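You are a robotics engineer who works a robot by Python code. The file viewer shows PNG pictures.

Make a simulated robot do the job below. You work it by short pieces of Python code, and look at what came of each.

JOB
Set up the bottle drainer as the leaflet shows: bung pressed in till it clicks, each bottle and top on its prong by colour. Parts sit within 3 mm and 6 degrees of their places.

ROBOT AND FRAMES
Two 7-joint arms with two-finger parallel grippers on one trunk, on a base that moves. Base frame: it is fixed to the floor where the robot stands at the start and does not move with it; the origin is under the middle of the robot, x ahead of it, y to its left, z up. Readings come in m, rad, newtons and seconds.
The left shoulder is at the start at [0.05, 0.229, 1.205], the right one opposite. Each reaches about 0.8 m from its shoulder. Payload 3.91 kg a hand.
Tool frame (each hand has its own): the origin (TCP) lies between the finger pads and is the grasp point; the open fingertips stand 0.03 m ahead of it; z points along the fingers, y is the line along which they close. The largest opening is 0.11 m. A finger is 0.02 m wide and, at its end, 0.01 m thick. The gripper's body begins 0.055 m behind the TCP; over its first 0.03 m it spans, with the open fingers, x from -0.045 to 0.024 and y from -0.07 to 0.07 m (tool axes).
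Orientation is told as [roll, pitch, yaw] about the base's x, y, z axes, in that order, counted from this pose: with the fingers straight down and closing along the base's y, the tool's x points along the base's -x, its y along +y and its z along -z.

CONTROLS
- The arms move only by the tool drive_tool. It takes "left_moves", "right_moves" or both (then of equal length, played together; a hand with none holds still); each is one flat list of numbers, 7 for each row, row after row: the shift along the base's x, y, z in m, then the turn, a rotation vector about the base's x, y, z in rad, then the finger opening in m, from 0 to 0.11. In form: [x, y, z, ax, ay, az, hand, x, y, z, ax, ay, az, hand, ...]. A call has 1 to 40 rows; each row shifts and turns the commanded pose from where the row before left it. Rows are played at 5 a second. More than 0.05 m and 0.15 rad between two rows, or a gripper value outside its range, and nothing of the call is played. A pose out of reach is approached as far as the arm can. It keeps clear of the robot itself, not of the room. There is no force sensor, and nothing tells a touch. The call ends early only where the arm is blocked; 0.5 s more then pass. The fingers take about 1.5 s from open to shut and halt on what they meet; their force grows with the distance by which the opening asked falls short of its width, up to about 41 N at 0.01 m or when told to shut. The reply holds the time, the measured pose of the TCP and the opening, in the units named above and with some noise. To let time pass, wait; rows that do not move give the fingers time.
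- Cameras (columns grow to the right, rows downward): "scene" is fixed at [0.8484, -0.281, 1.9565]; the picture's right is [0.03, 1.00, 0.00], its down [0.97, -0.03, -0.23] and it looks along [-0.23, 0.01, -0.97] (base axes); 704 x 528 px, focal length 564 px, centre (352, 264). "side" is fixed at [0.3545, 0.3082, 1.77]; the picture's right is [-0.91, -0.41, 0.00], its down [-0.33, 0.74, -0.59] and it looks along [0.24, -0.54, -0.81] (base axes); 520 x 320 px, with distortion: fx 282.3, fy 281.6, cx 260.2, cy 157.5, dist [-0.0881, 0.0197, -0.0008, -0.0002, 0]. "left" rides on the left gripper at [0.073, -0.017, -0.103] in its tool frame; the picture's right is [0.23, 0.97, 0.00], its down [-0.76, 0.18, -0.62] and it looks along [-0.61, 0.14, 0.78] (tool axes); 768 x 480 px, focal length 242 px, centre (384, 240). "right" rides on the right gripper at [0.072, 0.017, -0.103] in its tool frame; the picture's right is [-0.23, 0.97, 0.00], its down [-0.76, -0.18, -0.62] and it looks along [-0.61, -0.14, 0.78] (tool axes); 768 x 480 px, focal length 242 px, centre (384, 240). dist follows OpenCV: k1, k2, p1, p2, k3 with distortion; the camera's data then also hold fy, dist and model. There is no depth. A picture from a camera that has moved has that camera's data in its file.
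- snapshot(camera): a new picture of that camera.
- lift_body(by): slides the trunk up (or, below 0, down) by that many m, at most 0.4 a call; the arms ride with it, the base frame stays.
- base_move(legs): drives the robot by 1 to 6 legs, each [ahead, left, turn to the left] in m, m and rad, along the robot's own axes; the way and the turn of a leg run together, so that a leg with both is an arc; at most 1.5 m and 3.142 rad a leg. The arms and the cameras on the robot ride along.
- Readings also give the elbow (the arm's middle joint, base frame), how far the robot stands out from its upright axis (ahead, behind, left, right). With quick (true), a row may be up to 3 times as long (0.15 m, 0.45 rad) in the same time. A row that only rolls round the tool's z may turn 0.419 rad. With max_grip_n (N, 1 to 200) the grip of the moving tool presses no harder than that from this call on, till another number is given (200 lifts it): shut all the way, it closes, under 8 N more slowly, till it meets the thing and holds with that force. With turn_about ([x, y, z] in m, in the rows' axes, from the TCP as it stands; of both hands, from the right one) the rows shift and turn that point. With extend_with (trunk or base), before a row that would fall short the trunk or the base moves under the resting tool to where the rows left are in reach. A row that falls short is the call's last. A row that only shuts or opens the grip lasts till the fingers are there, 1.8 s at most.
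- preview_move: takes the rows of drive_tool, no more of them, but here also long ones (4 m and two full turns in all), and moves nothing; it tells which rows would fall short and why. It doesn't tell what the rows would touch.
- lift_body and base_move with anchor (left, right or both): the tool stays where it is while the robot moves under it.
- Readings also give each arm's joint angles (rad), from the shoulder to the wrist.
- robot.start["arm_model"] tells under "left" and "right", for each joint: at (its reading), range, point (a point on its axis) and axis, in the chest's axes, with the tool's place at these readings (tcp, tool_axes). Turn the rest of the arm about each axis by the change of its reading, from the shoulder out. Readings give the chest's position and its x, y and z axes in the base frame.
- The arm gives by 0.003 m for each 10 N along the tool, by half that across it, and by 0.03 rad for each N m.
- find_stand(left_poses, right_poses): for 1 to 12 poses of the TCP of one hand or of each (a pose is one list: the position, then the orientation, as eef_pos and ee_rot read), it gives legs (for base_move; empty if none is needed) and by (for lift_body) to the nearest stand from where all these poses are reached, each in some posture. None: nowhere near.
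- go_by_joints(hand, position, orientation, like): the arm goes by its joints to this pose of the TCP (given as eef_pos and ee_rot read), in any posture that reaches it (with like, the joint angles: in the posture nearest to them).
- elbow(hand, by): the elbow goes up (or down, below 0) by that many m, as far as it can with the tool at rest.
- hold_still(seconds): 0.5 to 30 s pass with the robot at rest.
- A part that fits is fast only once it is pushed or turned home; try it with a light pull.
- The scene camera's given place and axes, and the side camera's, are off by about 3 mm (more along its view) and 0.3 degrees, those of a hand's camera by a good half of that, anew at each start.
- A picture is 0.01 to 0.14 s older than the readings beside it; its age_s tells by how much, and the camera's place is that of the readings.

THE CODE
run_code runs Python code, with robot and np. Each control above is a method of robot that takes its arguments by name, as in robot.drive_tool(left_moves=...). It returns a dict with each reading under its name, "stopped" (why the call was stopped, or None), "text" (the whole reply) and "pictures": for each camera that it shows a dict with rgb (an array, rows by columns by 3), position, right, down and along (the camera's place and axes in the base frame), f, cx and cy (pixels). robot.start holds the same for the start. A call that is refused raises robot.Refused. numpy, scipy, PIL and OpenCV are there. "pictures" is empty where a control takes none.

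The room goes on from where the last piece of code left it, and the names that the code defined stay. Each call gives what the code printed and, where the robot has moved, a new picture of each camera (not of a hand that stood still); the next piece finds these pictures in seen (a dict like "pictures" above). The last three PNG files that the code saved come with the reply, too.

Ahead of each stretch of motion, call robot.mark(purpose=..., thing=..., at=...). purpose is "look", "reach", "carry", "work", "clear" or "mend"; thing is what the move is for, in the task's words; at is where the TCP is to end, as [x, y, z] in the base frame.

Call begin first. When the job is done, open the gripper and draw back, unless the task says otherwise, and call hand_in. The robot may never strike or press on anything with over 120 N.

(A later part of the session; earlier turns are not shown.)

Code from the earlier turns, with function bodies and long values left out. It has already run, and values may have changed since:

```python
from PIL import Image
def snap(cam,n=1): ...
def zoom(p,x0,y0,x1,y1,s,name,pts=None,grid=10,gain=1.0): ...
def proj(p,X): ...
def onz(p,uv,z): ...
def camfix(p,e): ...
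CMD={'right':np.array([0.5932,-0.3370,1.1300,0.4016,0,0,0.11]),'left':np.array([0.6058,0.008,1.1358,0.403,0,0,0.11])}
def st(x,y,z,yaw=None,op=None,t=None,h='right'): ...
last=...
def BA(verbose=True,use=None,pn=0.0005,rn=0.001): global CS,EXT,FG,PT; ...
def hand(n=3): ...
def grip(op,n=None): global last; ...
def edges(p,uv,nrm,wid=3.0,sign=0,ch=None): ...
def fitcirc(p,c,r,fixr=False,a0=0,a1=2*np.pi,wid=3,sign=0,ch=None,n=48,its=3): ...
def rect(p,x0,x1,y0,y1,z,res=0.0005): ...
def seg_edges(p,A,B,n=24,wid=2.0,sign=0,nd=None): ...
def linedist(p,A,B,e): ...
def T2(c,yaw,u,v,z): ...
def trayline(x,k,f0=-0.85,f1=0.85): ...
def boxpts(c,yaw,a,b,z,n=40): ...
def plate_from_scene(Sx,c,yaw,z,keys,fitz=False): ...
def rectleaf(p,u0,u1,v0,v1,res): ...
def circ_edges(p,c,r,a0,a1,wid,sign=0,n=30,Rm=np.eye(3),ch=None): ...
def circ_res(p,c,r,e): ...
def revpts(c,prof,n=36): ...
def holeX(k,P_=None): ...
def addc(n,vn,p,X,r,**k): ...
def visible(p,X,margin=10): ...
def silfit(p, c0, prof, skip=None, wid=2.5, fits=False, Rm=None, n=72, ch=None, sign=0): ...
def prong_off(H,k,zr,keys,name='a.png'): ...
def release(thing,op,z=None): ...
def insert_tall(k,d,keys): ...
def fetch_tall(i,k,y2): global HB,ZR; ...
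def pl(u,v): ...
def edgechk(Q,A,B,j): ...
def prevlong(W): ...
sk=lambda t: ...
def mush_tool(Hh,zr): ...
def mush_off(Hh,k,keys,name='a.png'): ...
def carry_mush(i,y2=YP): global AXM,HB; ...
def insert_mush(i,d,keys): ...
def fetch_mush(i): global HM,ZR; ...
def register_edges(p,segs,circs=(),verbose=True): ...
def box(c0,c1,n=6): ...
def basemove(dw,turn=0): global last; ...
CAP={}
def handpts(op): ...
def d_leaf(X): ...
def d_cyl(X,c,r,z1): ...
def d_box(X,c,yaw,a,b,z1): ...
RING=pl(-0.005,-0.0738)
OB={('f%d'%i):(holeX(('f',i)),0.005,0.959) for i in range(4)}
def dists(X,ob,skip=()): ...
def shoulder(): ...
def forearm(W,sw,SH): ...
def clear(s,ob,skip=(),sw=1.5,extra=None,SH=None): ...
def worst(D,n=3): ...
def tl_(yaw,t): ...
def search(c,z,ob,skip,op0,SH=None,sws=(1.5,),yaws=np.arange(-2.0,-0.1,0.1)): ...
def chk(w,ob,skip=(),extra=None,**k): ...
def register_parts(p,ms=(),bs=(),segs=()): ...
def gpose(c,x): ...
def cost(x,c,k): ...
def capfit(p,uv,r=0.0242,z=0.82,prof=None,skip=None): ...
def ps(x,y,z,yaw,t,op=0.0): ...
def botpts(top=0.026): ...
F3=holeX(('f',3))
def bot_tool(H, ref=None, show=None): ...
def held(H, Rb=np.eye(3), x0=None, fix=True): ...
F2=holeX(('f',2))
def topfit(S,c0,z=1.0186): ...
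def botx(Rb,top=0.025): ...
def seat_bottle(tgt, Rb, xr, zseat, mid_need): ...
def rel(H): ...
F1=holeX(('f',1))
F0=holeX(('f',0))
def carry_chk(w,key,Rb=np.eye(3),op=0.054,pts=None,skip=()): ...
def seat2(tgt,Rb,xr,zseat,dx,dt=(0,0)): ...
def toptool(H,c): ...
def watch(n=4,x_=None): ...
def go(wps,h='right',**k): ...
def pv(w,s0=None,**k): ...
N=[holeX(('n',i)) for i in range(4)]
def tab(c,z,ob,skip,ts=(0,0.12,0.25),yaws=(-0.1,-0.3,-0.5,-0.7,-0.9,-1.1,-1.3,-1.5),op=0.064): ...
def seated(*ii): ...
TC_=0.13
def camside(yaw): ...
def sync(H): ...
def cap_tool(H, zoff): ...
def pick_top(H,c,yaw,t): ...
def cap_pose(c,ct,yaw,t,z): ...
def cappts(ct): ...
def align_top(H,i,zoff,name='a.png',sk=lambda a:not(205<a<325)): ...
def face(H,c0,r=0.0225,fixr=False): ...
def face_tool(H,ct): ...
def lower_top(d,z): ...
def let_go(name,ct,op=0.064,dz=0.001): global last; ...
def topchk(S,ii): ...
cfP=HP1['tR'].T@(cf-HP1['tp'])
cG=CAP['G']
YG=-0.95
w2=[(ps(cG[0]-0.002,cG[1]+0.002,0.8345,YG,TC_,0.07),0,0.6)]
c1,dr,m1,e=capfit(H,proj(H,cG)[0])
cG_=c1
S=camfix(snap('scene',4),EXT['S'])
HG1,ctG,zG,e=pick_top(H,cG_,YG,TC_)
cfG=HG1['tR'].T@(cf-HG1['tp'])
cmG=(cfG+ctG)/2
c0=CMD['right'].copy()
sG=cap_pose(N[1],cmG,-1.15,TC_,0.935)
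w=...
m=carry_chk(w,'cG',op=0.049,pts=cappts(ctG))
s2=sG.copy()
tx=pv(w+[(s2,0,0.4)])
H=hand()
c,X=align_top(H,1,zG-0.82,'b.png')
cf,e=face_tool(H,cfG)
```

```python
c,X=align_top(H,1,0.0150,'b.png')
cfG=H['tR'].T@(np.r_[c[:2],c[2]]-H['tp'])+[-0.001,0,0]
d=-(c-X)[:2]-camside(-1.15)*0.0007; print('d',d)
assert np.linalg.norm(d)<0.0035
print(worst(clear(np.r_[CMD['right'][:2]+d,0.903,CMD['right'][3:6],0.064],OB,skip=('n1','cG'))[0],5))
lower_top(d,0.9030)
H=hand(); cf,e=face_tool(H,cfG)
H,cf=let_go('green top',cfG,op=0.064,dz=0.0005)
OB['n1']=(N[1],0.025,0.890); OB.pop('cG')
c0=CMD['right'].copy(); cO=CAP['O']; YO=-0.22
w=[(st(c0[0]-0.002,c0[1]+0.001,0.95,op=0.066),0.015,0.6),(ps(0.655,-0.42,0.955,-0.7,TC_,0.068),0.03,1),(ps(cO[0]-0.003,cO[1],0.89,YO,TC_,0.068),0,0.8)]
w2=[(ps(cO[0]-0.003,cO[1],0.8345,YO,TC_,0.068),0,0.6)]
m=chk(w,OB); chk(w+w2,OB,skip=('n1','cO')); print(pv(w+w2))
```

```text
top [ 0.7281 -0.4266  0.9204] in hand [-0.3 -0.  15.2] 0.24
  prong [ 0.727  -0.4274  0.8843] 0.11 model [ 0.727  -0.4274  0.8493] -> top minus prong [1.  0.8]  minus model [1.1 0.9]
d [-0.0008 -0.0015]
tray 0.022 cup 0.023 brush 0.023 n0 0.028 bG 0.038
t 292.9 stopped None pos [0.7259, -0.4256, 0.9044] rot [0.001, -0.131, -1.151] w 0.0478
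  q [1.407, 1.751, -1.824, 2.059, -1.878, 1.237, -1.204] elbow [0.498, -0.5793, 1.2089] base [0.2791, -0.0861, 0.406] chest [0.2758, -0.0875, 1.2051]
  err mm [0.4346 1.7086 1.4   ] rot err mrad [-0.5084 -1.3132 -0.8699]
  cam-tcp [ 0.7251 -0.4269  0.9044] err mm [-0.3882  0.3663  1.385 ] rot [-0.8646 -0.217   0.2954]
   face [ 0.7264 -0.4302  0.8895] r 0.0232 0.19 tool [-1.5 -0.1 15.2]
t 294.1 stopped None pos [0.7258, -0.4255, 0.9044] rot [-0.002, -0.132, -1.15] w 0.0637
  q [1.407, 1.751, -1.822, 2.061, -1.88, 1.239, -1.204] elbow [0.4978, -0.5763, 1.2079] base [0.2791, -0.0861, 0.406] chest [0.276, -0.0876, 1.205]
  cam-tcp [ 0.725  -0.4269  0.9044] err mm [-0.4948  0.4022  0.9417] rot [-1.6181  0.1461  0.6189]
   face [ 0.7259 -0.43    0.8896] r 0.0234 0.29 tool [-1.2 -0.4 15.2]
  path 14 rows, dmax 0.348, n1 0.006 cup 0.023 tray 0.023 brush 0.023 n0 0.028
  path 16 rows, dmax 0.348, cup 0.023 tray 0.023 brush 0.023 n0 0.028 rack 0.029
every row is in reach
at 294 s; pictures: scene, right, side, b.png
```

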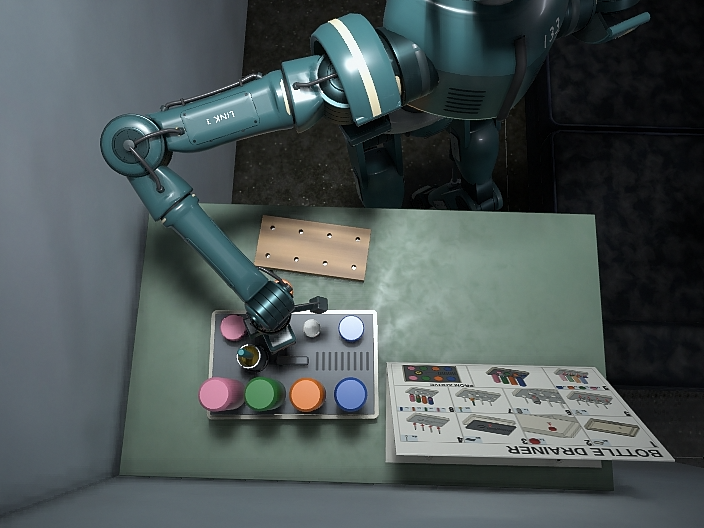

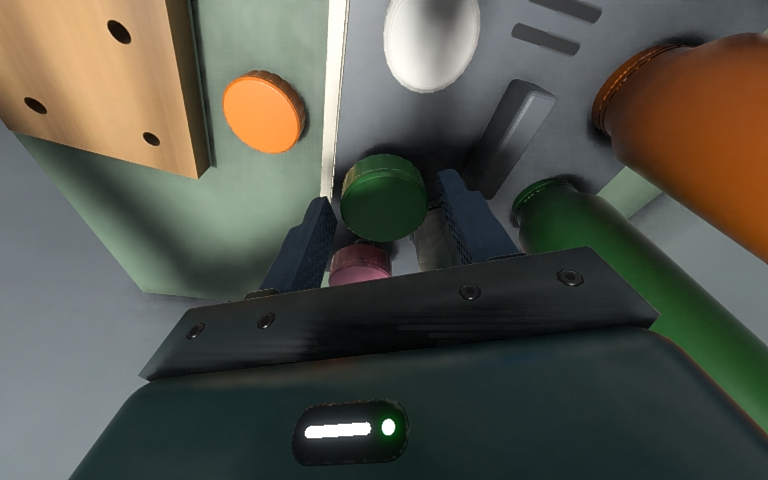

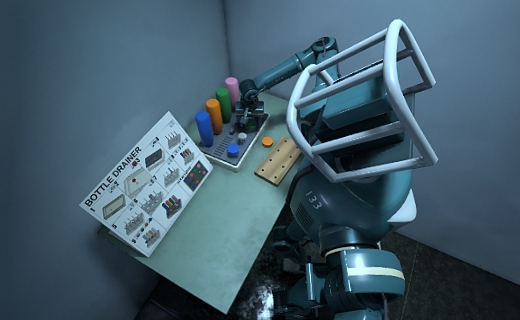

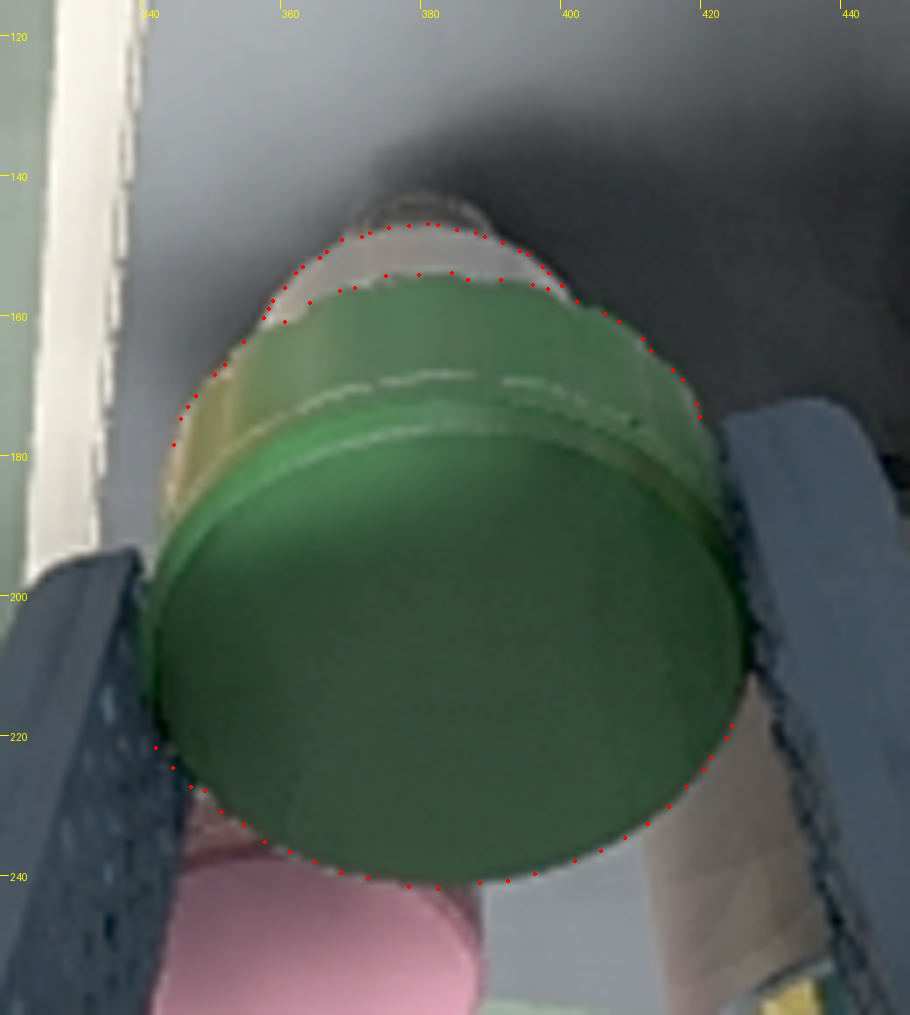

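```python
robot.mark(purpose='reach',thing='orange top',at=[float(cO[0]),float(cO[1]),0.8345])
go(w)
H=hand()
c1,dr,m1,e=capfit(H,proj(H,cO)[0]); print(c1,dr,m1)
zoom(H,300,90,480,240,5,'a.png',pts=e,grid=20,gain=1.3); cO_=c1
S=camfix(snap('scene',4),EXT['S']); topchk(S,(0,1,3))
```

```text
t 297.2 stopped None pos [0.6395, -0.4197, 0.8903] rot [-0.003, -0.125, -0.218] w 0.0673
  q [1.339, 2.012, -1.946, 2.335, -2.054, 1.028, -2.068] elbow [0.4175, -0.5889, 1.2233] base [0.2791, -0.0861, 0.406] chest [0.2739, -0.087, 1.2044]
  err mm [0.6687 1.0926 0.3   ] rot err mrad [-1.8183  5.527   1.6185]
  cam-tcp [ 0.6387 -0.4218  0.8909] err mm [-0.1497 -1.003   0.9335] rot [-1.7948  5.5496  0.9311]
[ 0.6429 -0.4214  0.82  ] 0.0002152737856383107 0.19331338207916815
 top 0 [-2.  -0.3] 0.0234 0.25
 top 1 [-0.2 -1.3] 0.0227 0.16
 top 3 [0.3 1.7] 0.0225 0.14
at 297 s; pictures: scene, right, side, a.png, b.png
```

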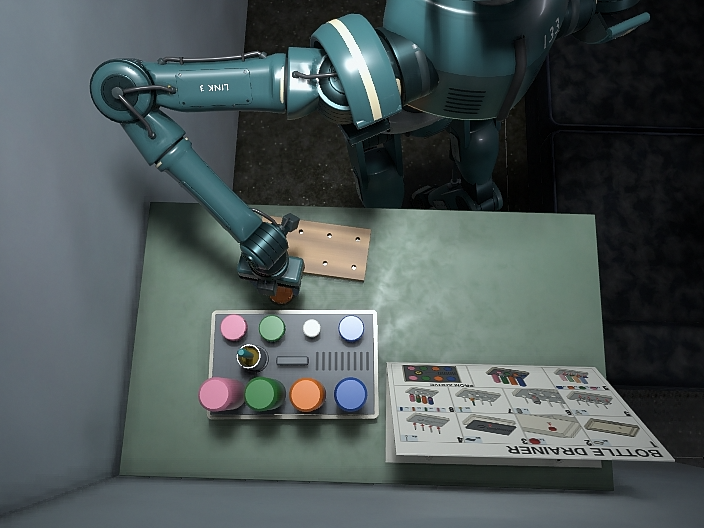

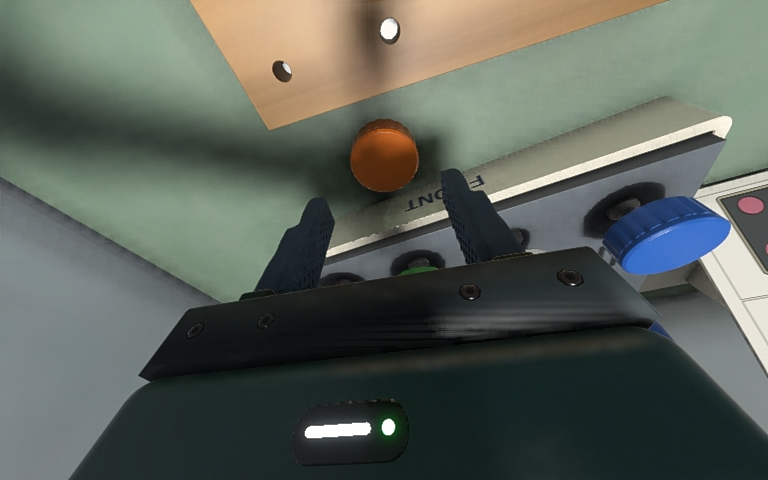

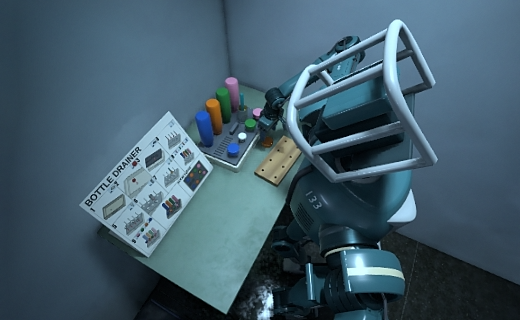

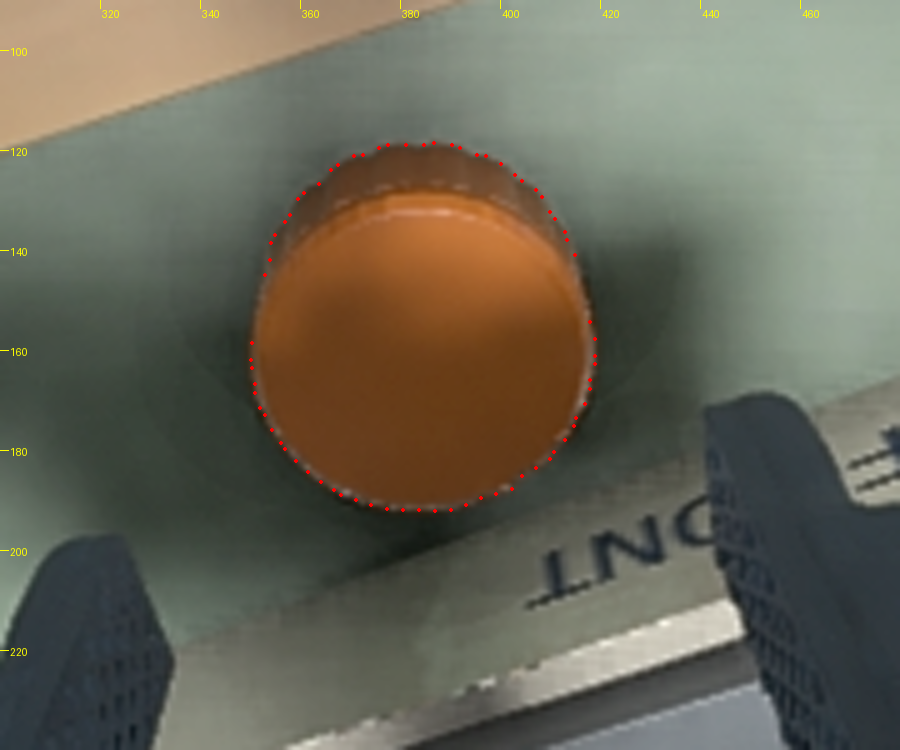

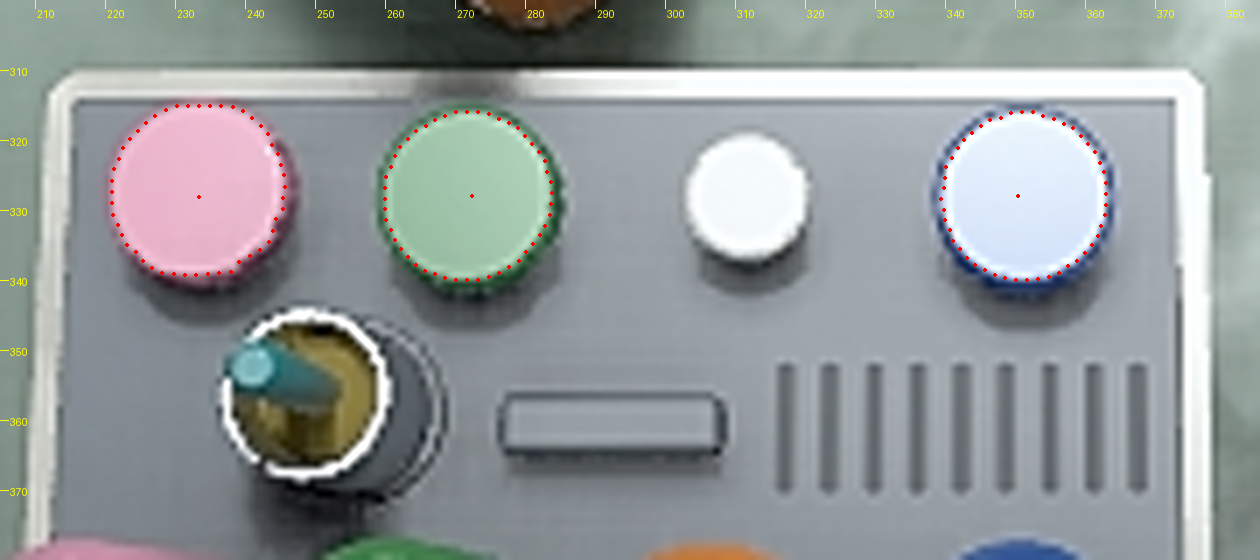

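```python
HO1,ctO,zO,e=pick_top(H,cO_,YO,TC_)
assert 0.044<last['right_gripper_width']<0.051
cf,e=face_tool(HO1,ctO); cfO=HO1['tR'].T@(cf-HO1['tp'])
cmO=(cfO+ctO)/2
c0=CMD['right'].copy(); sO=cap_pose(N[2],cmO,-1.1,TC_,0.935)
w=[(ps(c0[0]-0.002,c0[1]+0.004,0.915,-0.3,TC_),0.025,0.9),(ps(0.675,-0.375,0.955,-0.8,TC_),0.03,1),(sO,0,0.8)]
m=carry_chk(w,'cO',op=0.049,pts=cappts(ctO)); s2=sO.copy(); s2[2]=0.903; tx=pv(w+[(s2,0,0.4)]); print(tx)
assert m>0.008 and 'every row' in tx
robot.mark(purpose='carry',thing='orange top onto its short prong',at=[float(sO[0]),float(sO[1]),0.904])
go(w)
H=hand()
c,X=align_top(H,2,zO-0.82,'b.png'); cf,e=face_tool(H,cfO); print('face minus prong',(cf-X)[:2]*1000)
```

```text
t 298.6 stopped None pos [0.6412, -0.4184, 0.8344] rot [-0.004, -0.134, -0.216] w 0.06
  q [1.295, 1.862, -2.108, 2.225, -2.231, 0.859, -1.904] elbow [0.4596, -0.5847, 1.2137] base [0.2791, -0.0861, 0.406] chest [0.2739, -0.087, 1.2044]
  err mm [ 0.6903  1.2976 -0.1   ] rot err mrad [-4.7365 -3.0477  3.4735]
t 299.9 stopped None pos [0.6412, -0.4184, 0.8344] rot [-0.004, -0.134, -0.216] w 0.0486
  q [1.295, 1.862, -2.108, 2.225, -2.231, 0.859, -1.904] elbow [0.4596, -0.5847, 1.2137] base [0.2791, -0.0861, 0.406] chest [0.2739, -0.087, 1.2044]
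  cam-tcp [ 0.6407 -0.4196  0.834 ] err mm [ 0.1448  0.1408 -0.5193] rot [-4.0425 -4.1694  2.7844]
  top in hand [ 0.  -0.2 14.3] 0.34 z0 0.8341903696183505
   face [ 0.642  -0.4203  0.8198] r 0.0242 0.25 tool [ 0.4 -0.4 14.3]
  path 13 rows, dmax 0.323, n2 0.010 tray 0.017 rack 0.018 n1 0.024 n3 0.027
13 rows: every row is in reach
every row is in reach
t 303.0 stopped None pos [0.7271, -0.3522, 0.9346] rot [0.005, -0.137, -1.102] w 0.0486
  q [1.443, 1.604, -1.744, 2.171, -1.862, 1.389, -1.021] elbow [0.542, -0.5574, 1.1953] base [0.2791, -0.0861, 0.406] chest [0.276, -0.0873, 1.2043]
  err mm [-1.6073 -0.18   -0.4   ] rot err mrad [-3.9982 -7.5876 -1.3345]
  cam-tcp [ 0.728  -0.3523  0.9342] err mm [-0.658  -0.2746 -0.797 ] rot [-4.4037 -5.4273 -3.3622]
  top [ 0.7289 -0.3538  0.92  ] in hand [ 0.2  0.  14.3] 0.34
  prong [ 0.7282 -0.3534  0.8843] 0.07 model [ 0.7292 -0.3536  0.8493] -> top minus prong [ 0.7 -0.5]  minus model [-0.3 -0.2]
   face [ 0.7293 -0.3549  0.92  ] r 0.0231 0.11 tool [-0.9 -0.1 14.4]
face minus prong [ 1.0429 -1.4955]
at 303 s; pictures: scene, right, side, b.png
```

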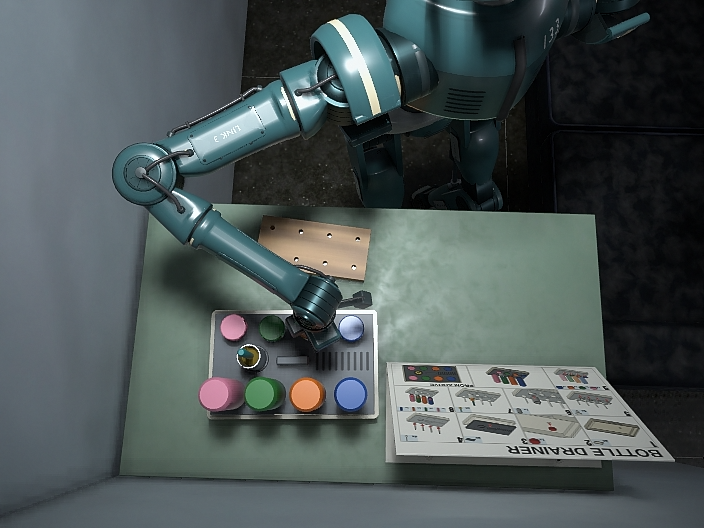

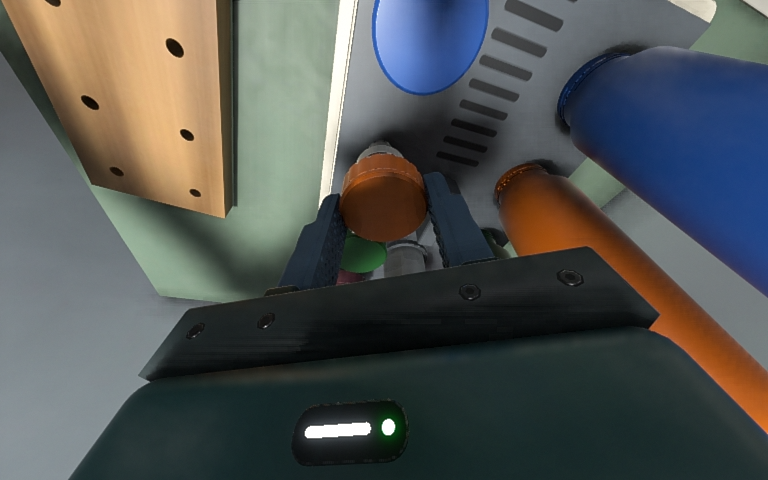

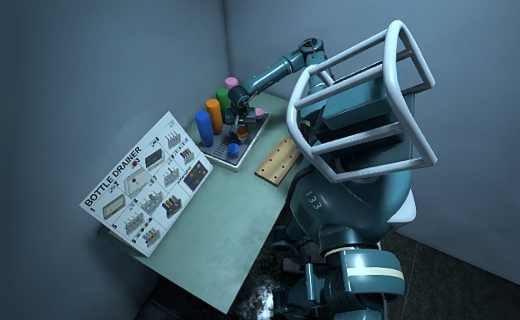

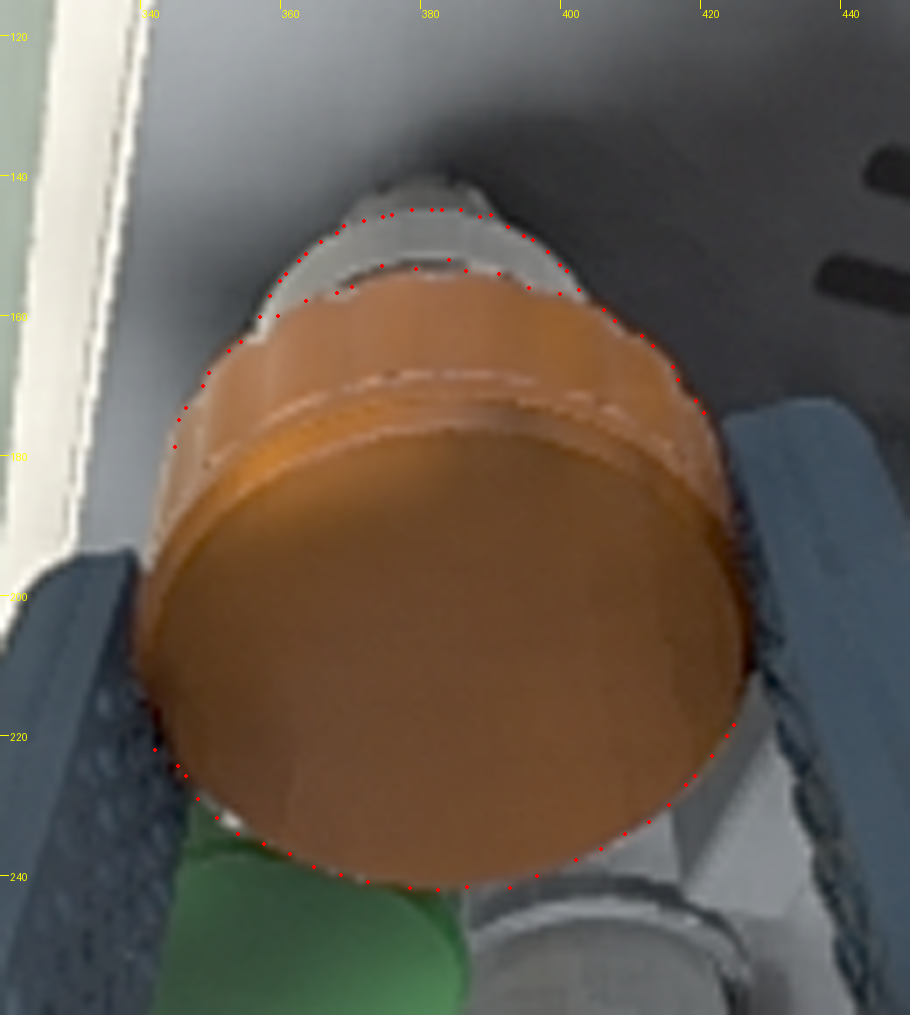

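```python
cfO=H['tR'].T@(cf-H['tp'])
lower_top(np.array([-0.0004,0.0003]),0.9030)
H=hand(); cf,e=face_tool(H,cfO)
H,cf=let_go('orange top',cfO,op=0.064,dz=0.0005)
OB['n2']=(N[2],0.025,0.890); OB.pop('cO')
assert np.linalg.norm((H['tR'].T@(cf-H['tp'])-cfO)[:2])<0.0016
c0=CMD['right'].copy()
w=[(st(c0[0]-0.001,c0[1]+0.001,0.955,op=0.067),0.015,0.6),(ps(0.60,-0.42,1.02,-1.1,0.05,0.1),0,0.9)]
m=chk(w,OB); tx=pv(w); print(tx); assert m>0.005 and 'every row' in tx
robot.mark(purpose='clear',thing='bottle drainer',at=[0.60,-0.42,1.02])
go(w)
S=camfix(snap('scene',8),EXT['S']); topchk(S,(0,1,2,3))
for F in (F0,F1,F2,F3):
    c_,m_,e=topfit(S,F); print('bottle',np.round((c_-F)[:2]*1000,1),round(m_,2))
zoom(S,180,290,400,440,6,'a.png',gain=1.2,grid=0)
H=hand(); Image.fromarray(H['rgb']).resize((1536,960),Image.BICUBIC).save('h.png')
```

```text
t 304.0 stopped None pos [0.7286, -0.3519, 0.9029] rot [-0.004, -0.135, -1.103] w 0.0486
  q [1.381, 1.567, -1.784, 2.131, -1.913, 1.306, -1.0] elbow [0.5495, -0.5573, 1.199] base [0.2791, -0.0861, 0.406] chest [0.2758, -0.0872, 1.2044]
  err mm [ 0.2927 -0.18   -0.1   ] rot err mrad [-6.2526  1.275  -3.5284]
  cam-tcp [ 0.7285 -0.3522  0.9053] err mm [ 0.2331 -0.4811  2.3062] rot [-4.5385 -0.8225 -3.1229]
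   face [ 0.7297 -0.3548  0.8911] r 0.0232 0.1 tool [-0.9 -0.1 14.5]
t 305.3 stopped None pos [0.7293, -0.3507, 0.9035] rot [-0.001, -0.131, -1.102] w 0.0635
  q [1.379, 1.567, -1.784, 2.133, -1.913, 1.302, -0.998] elbow [0.5527, -0.5575, 1.1944] base [0.2791, -0.0861, 0.406] chest [0.2761, -0.0873, 1.2043]
  cam-tcp [ 0.7281 -0.3513  0.904 ] err mm [-0.167   0.4077  0.5364] rot [-2.5529 -0.6669 -2.9537]
   face [ 0.7294 -0.3543  0.8898] r 0.0233 0.11 tool [-1.3 -0.2 14.5]
  path 9 rows, dmax 0.329, n2 0.007 tray 0.023 n1 0.028 n3 0.029 bO 0.039
every row is in reach
t 307.9 stopped None pos [0.6013, -0.42, 1.0195] rot [-0.001, -0.05, -1.097] w 0.0998
  q [1.588, 2.238, -1.557, 2.508, -1.604, 1.607, -1.374] elbow [0.3471, -0.584, 1.2025] base [0.2791, -0.0861, 0.406] chest [0.2761, -0.0873, 1.2044]
  err mm [ 1.3  0.  -0.5] rot err mrad [-0.4544  0.8894  2.95  ]
 top 0 [-1.9 -0.3] 0.0234 0.21
 top 1 [-0.2 -1.3] 0.0227 0.12
 top 2 [0.5 0.3] 0.0228 0.18
 top 3 [0.3 1.7] 0.0225 0.14
bottle [0.2 0.4] 0.13
bottle [-0.   0.5] 0.17
bottle [0.9 1.2] 0.12
bottle [0.6 0.3] 0.19
  cam-tcp [ 0.6004 -0.4219  1.0198] err mm [ 0.3617 -1.8536 -0.2444] rot [0.8955 0.1994 3.4765]
at 308 s; pictures: scene, right, side, b.png, a.png, h.png
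```

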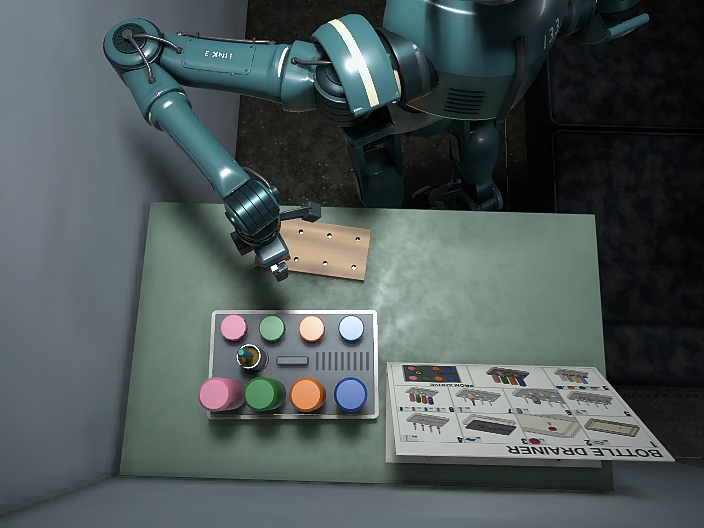

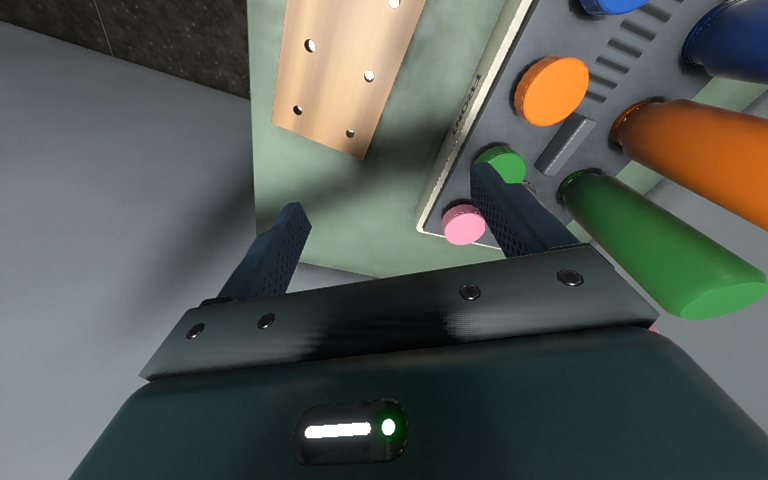

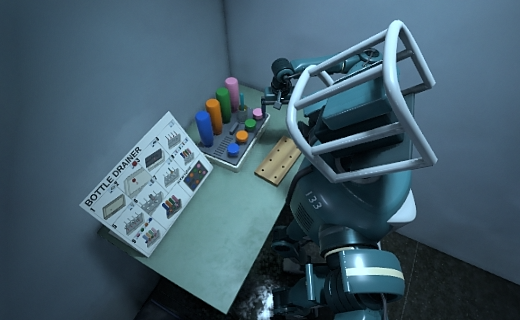

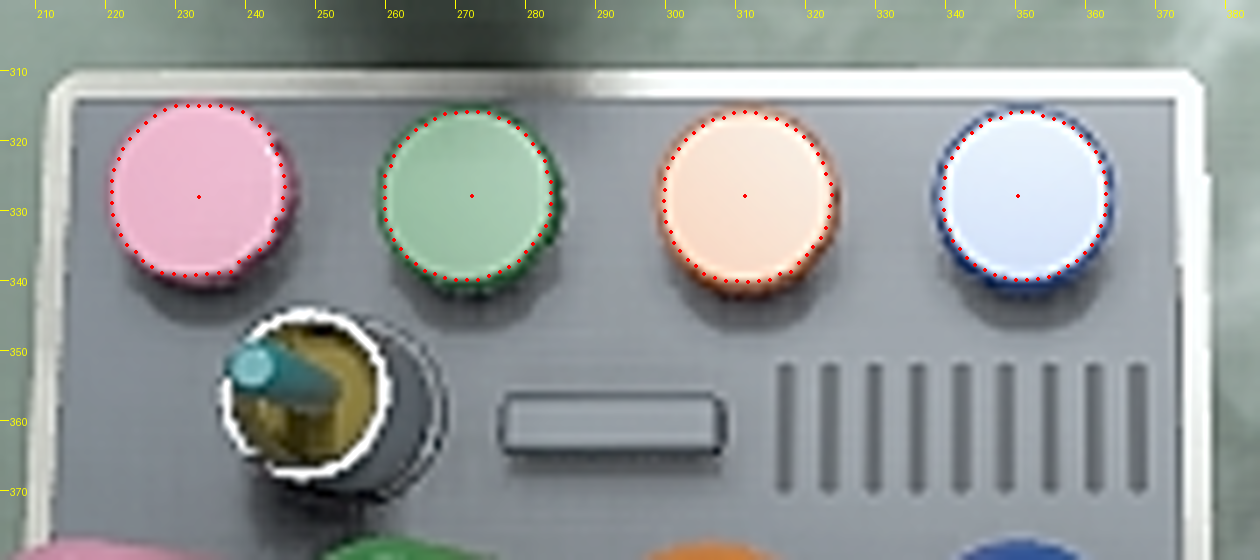

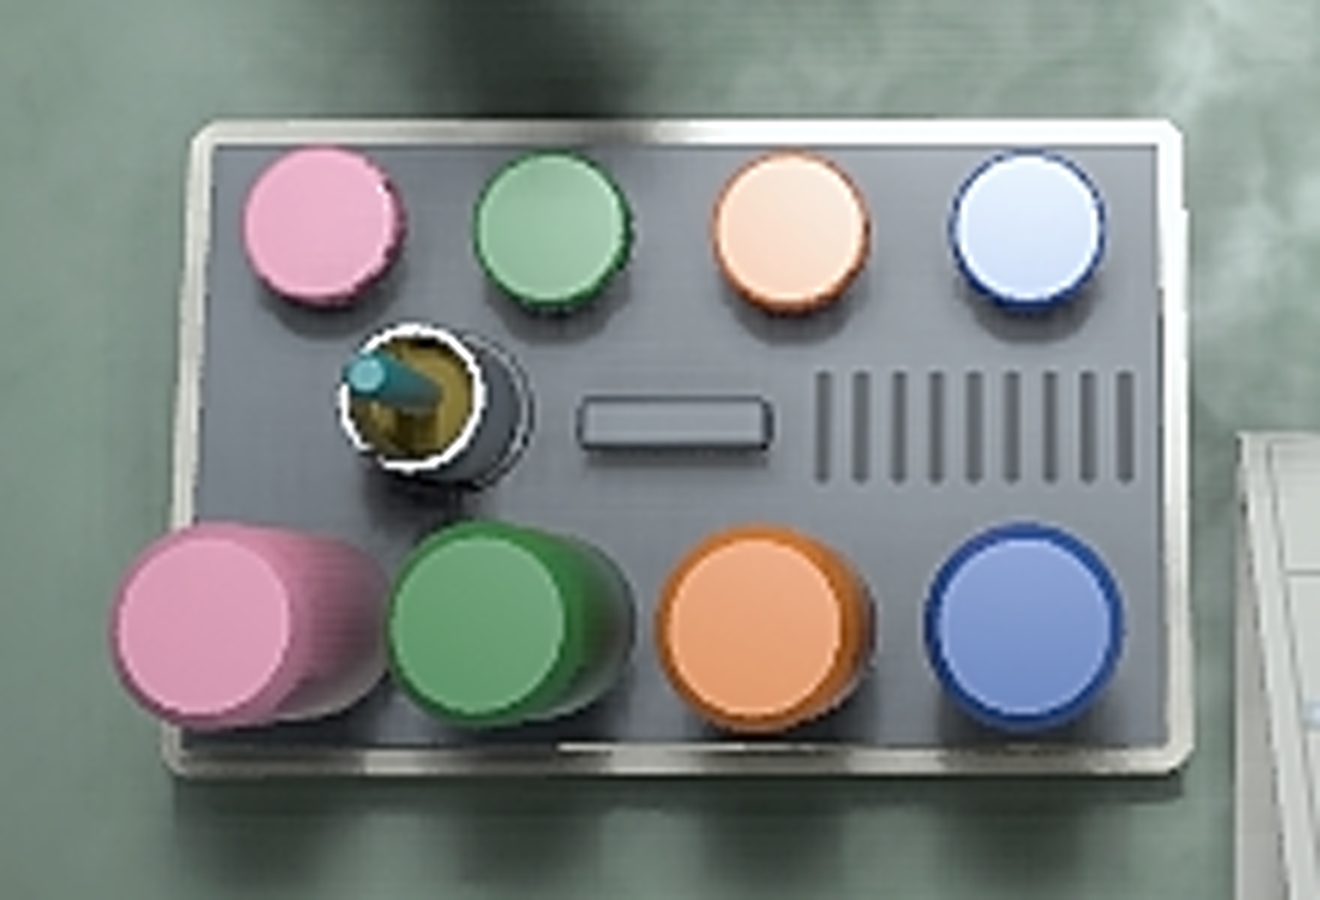

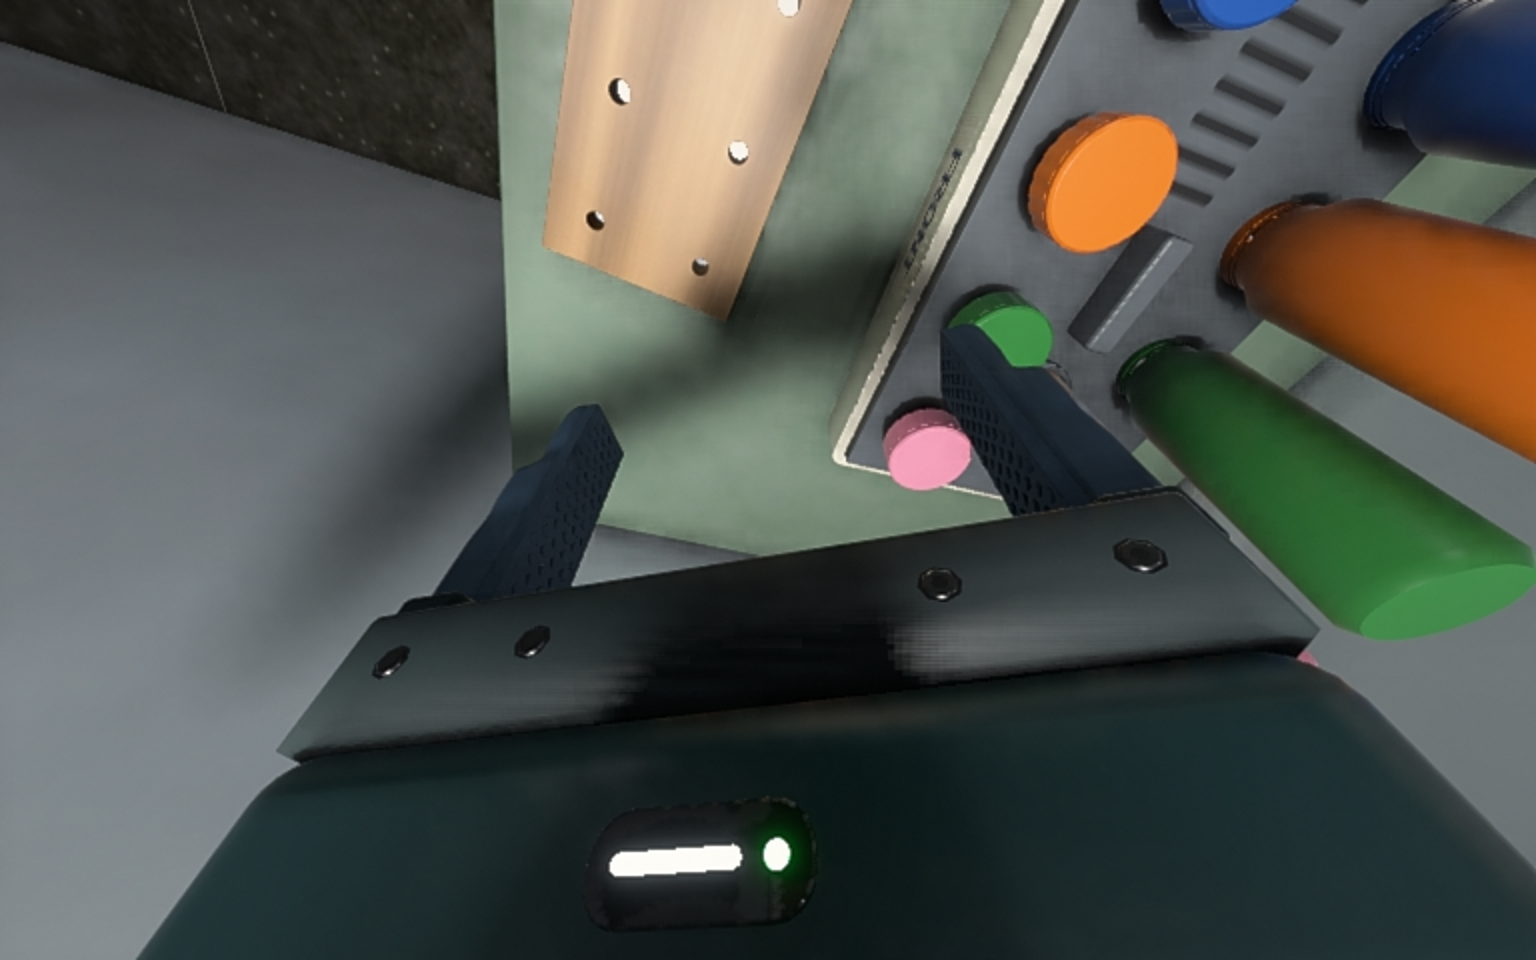

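```python
print('RING',RING)
cb,r,m_,e=fitcirc(S,onz(S,(241.1,352.3),1.003),0.005,wid=1.5,sign=-1); print('brush top',cb,r,m_,'off',(cb[:2]-np.array(RING)[:2])*1000)
cc,r,m_,e2=fitcirc(S,onz(S,(248.4,356),0.924),0.0215,wid=1.5,sign=-1); print('cup rim',cc,r,m_,'off',(cc[:2]-np.array(RING)[:2])*1000)
zoom(S,215,305,285,380,12,'a.png',pts=np.vstack([e,e2,proj(S,np.r_[RING[:2],1.003]),proj(S,np.r_[RING[:2],0.924])]),gain=1.3)
prof=[(0.0235,0),(0.0243,-0.004),(0.0243,-0.02)]; E_=[]
for i,sk in((0,lambda a:a>290 or a<20),(2,None)):
    c=np.r_[N[i][:2],0.889]
    for wid in(4,2): c,dr,m_,e=silfit(H,c,prof,skip=sk,wid=wid)
    print('top',i,np.round((c-N[i])[:2]*1000,1),m_); E_+=list(e)
zoom(H,400,40,610,260,4,'b.png',pts=np.vstack([E_,proj(H,np.array([pl(-0.0928,v) for v in np.linspace(-0.1556,0.08,20)]))]),grid=0,gain=1.2)
```

```text
RING [ 0.7817 -0.466   0.8493]
brush top [ 0.7797 -0.4642  1.003 ] 0.004411360140067004 0.14369885254478243 off [-2.0105  1.7751]
cup rim [ 0.7809 -0.4657  0.924 ] 0.021730450057864198 0.2230753549735398 off [-0.8027  0.2414]
top 0 [-1.  -2.6] 0.1362175464549651
top 2 [ 1.4 -0.4] 0.4271080178152147
at 308 s; pictures: a.png, b.png
```

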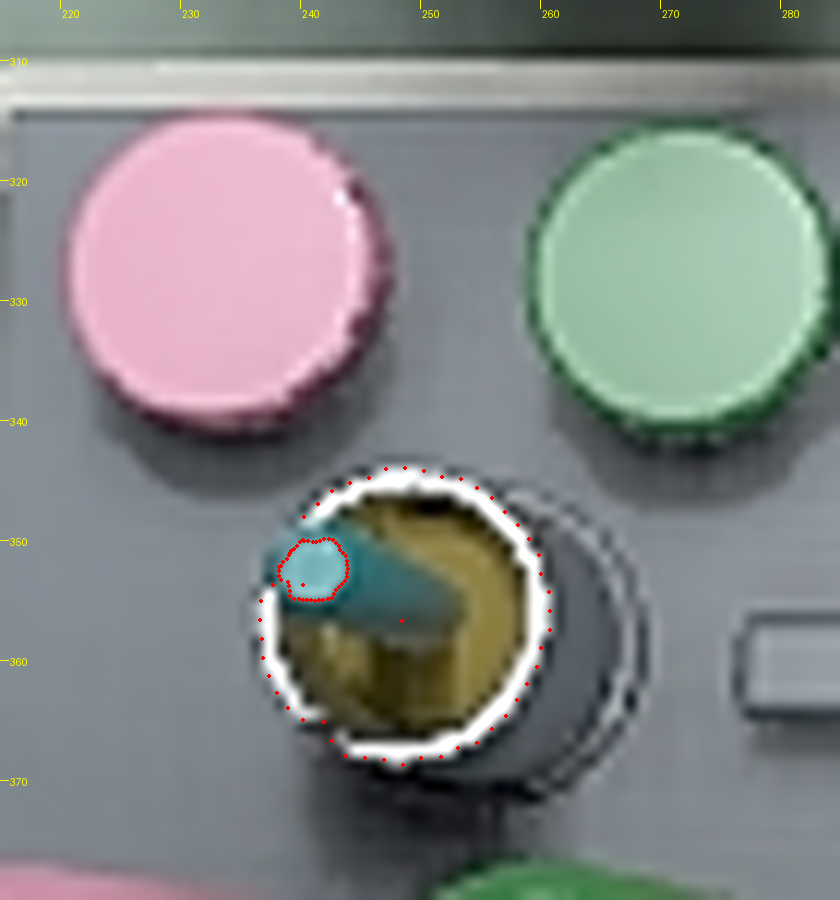

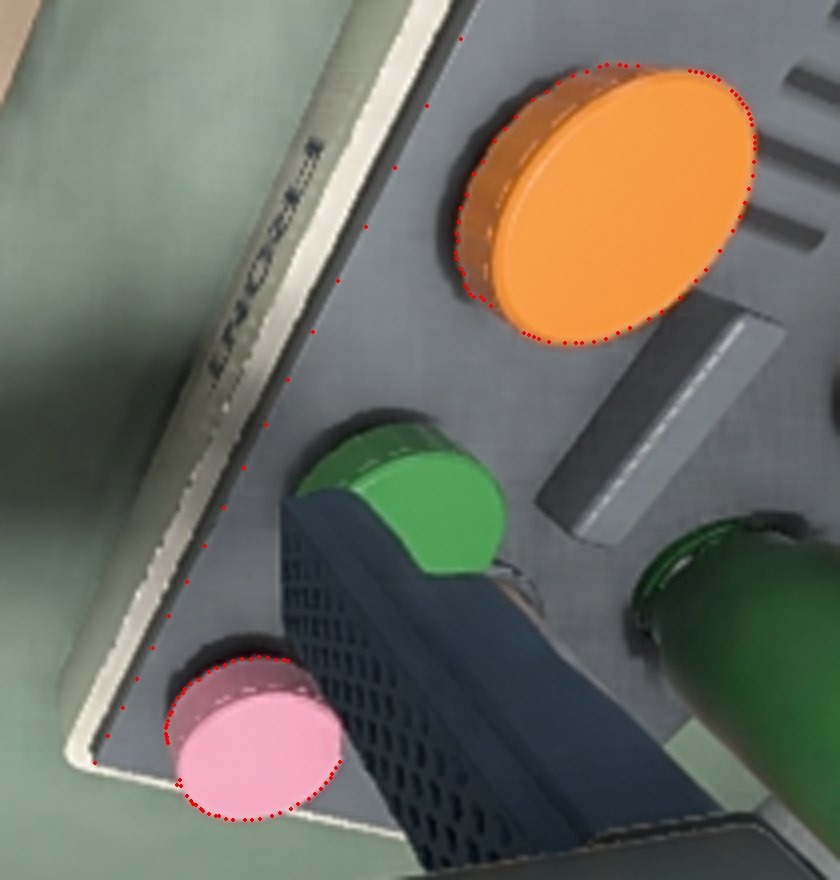

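Request:
hand_in()

```text
Handed in.
```

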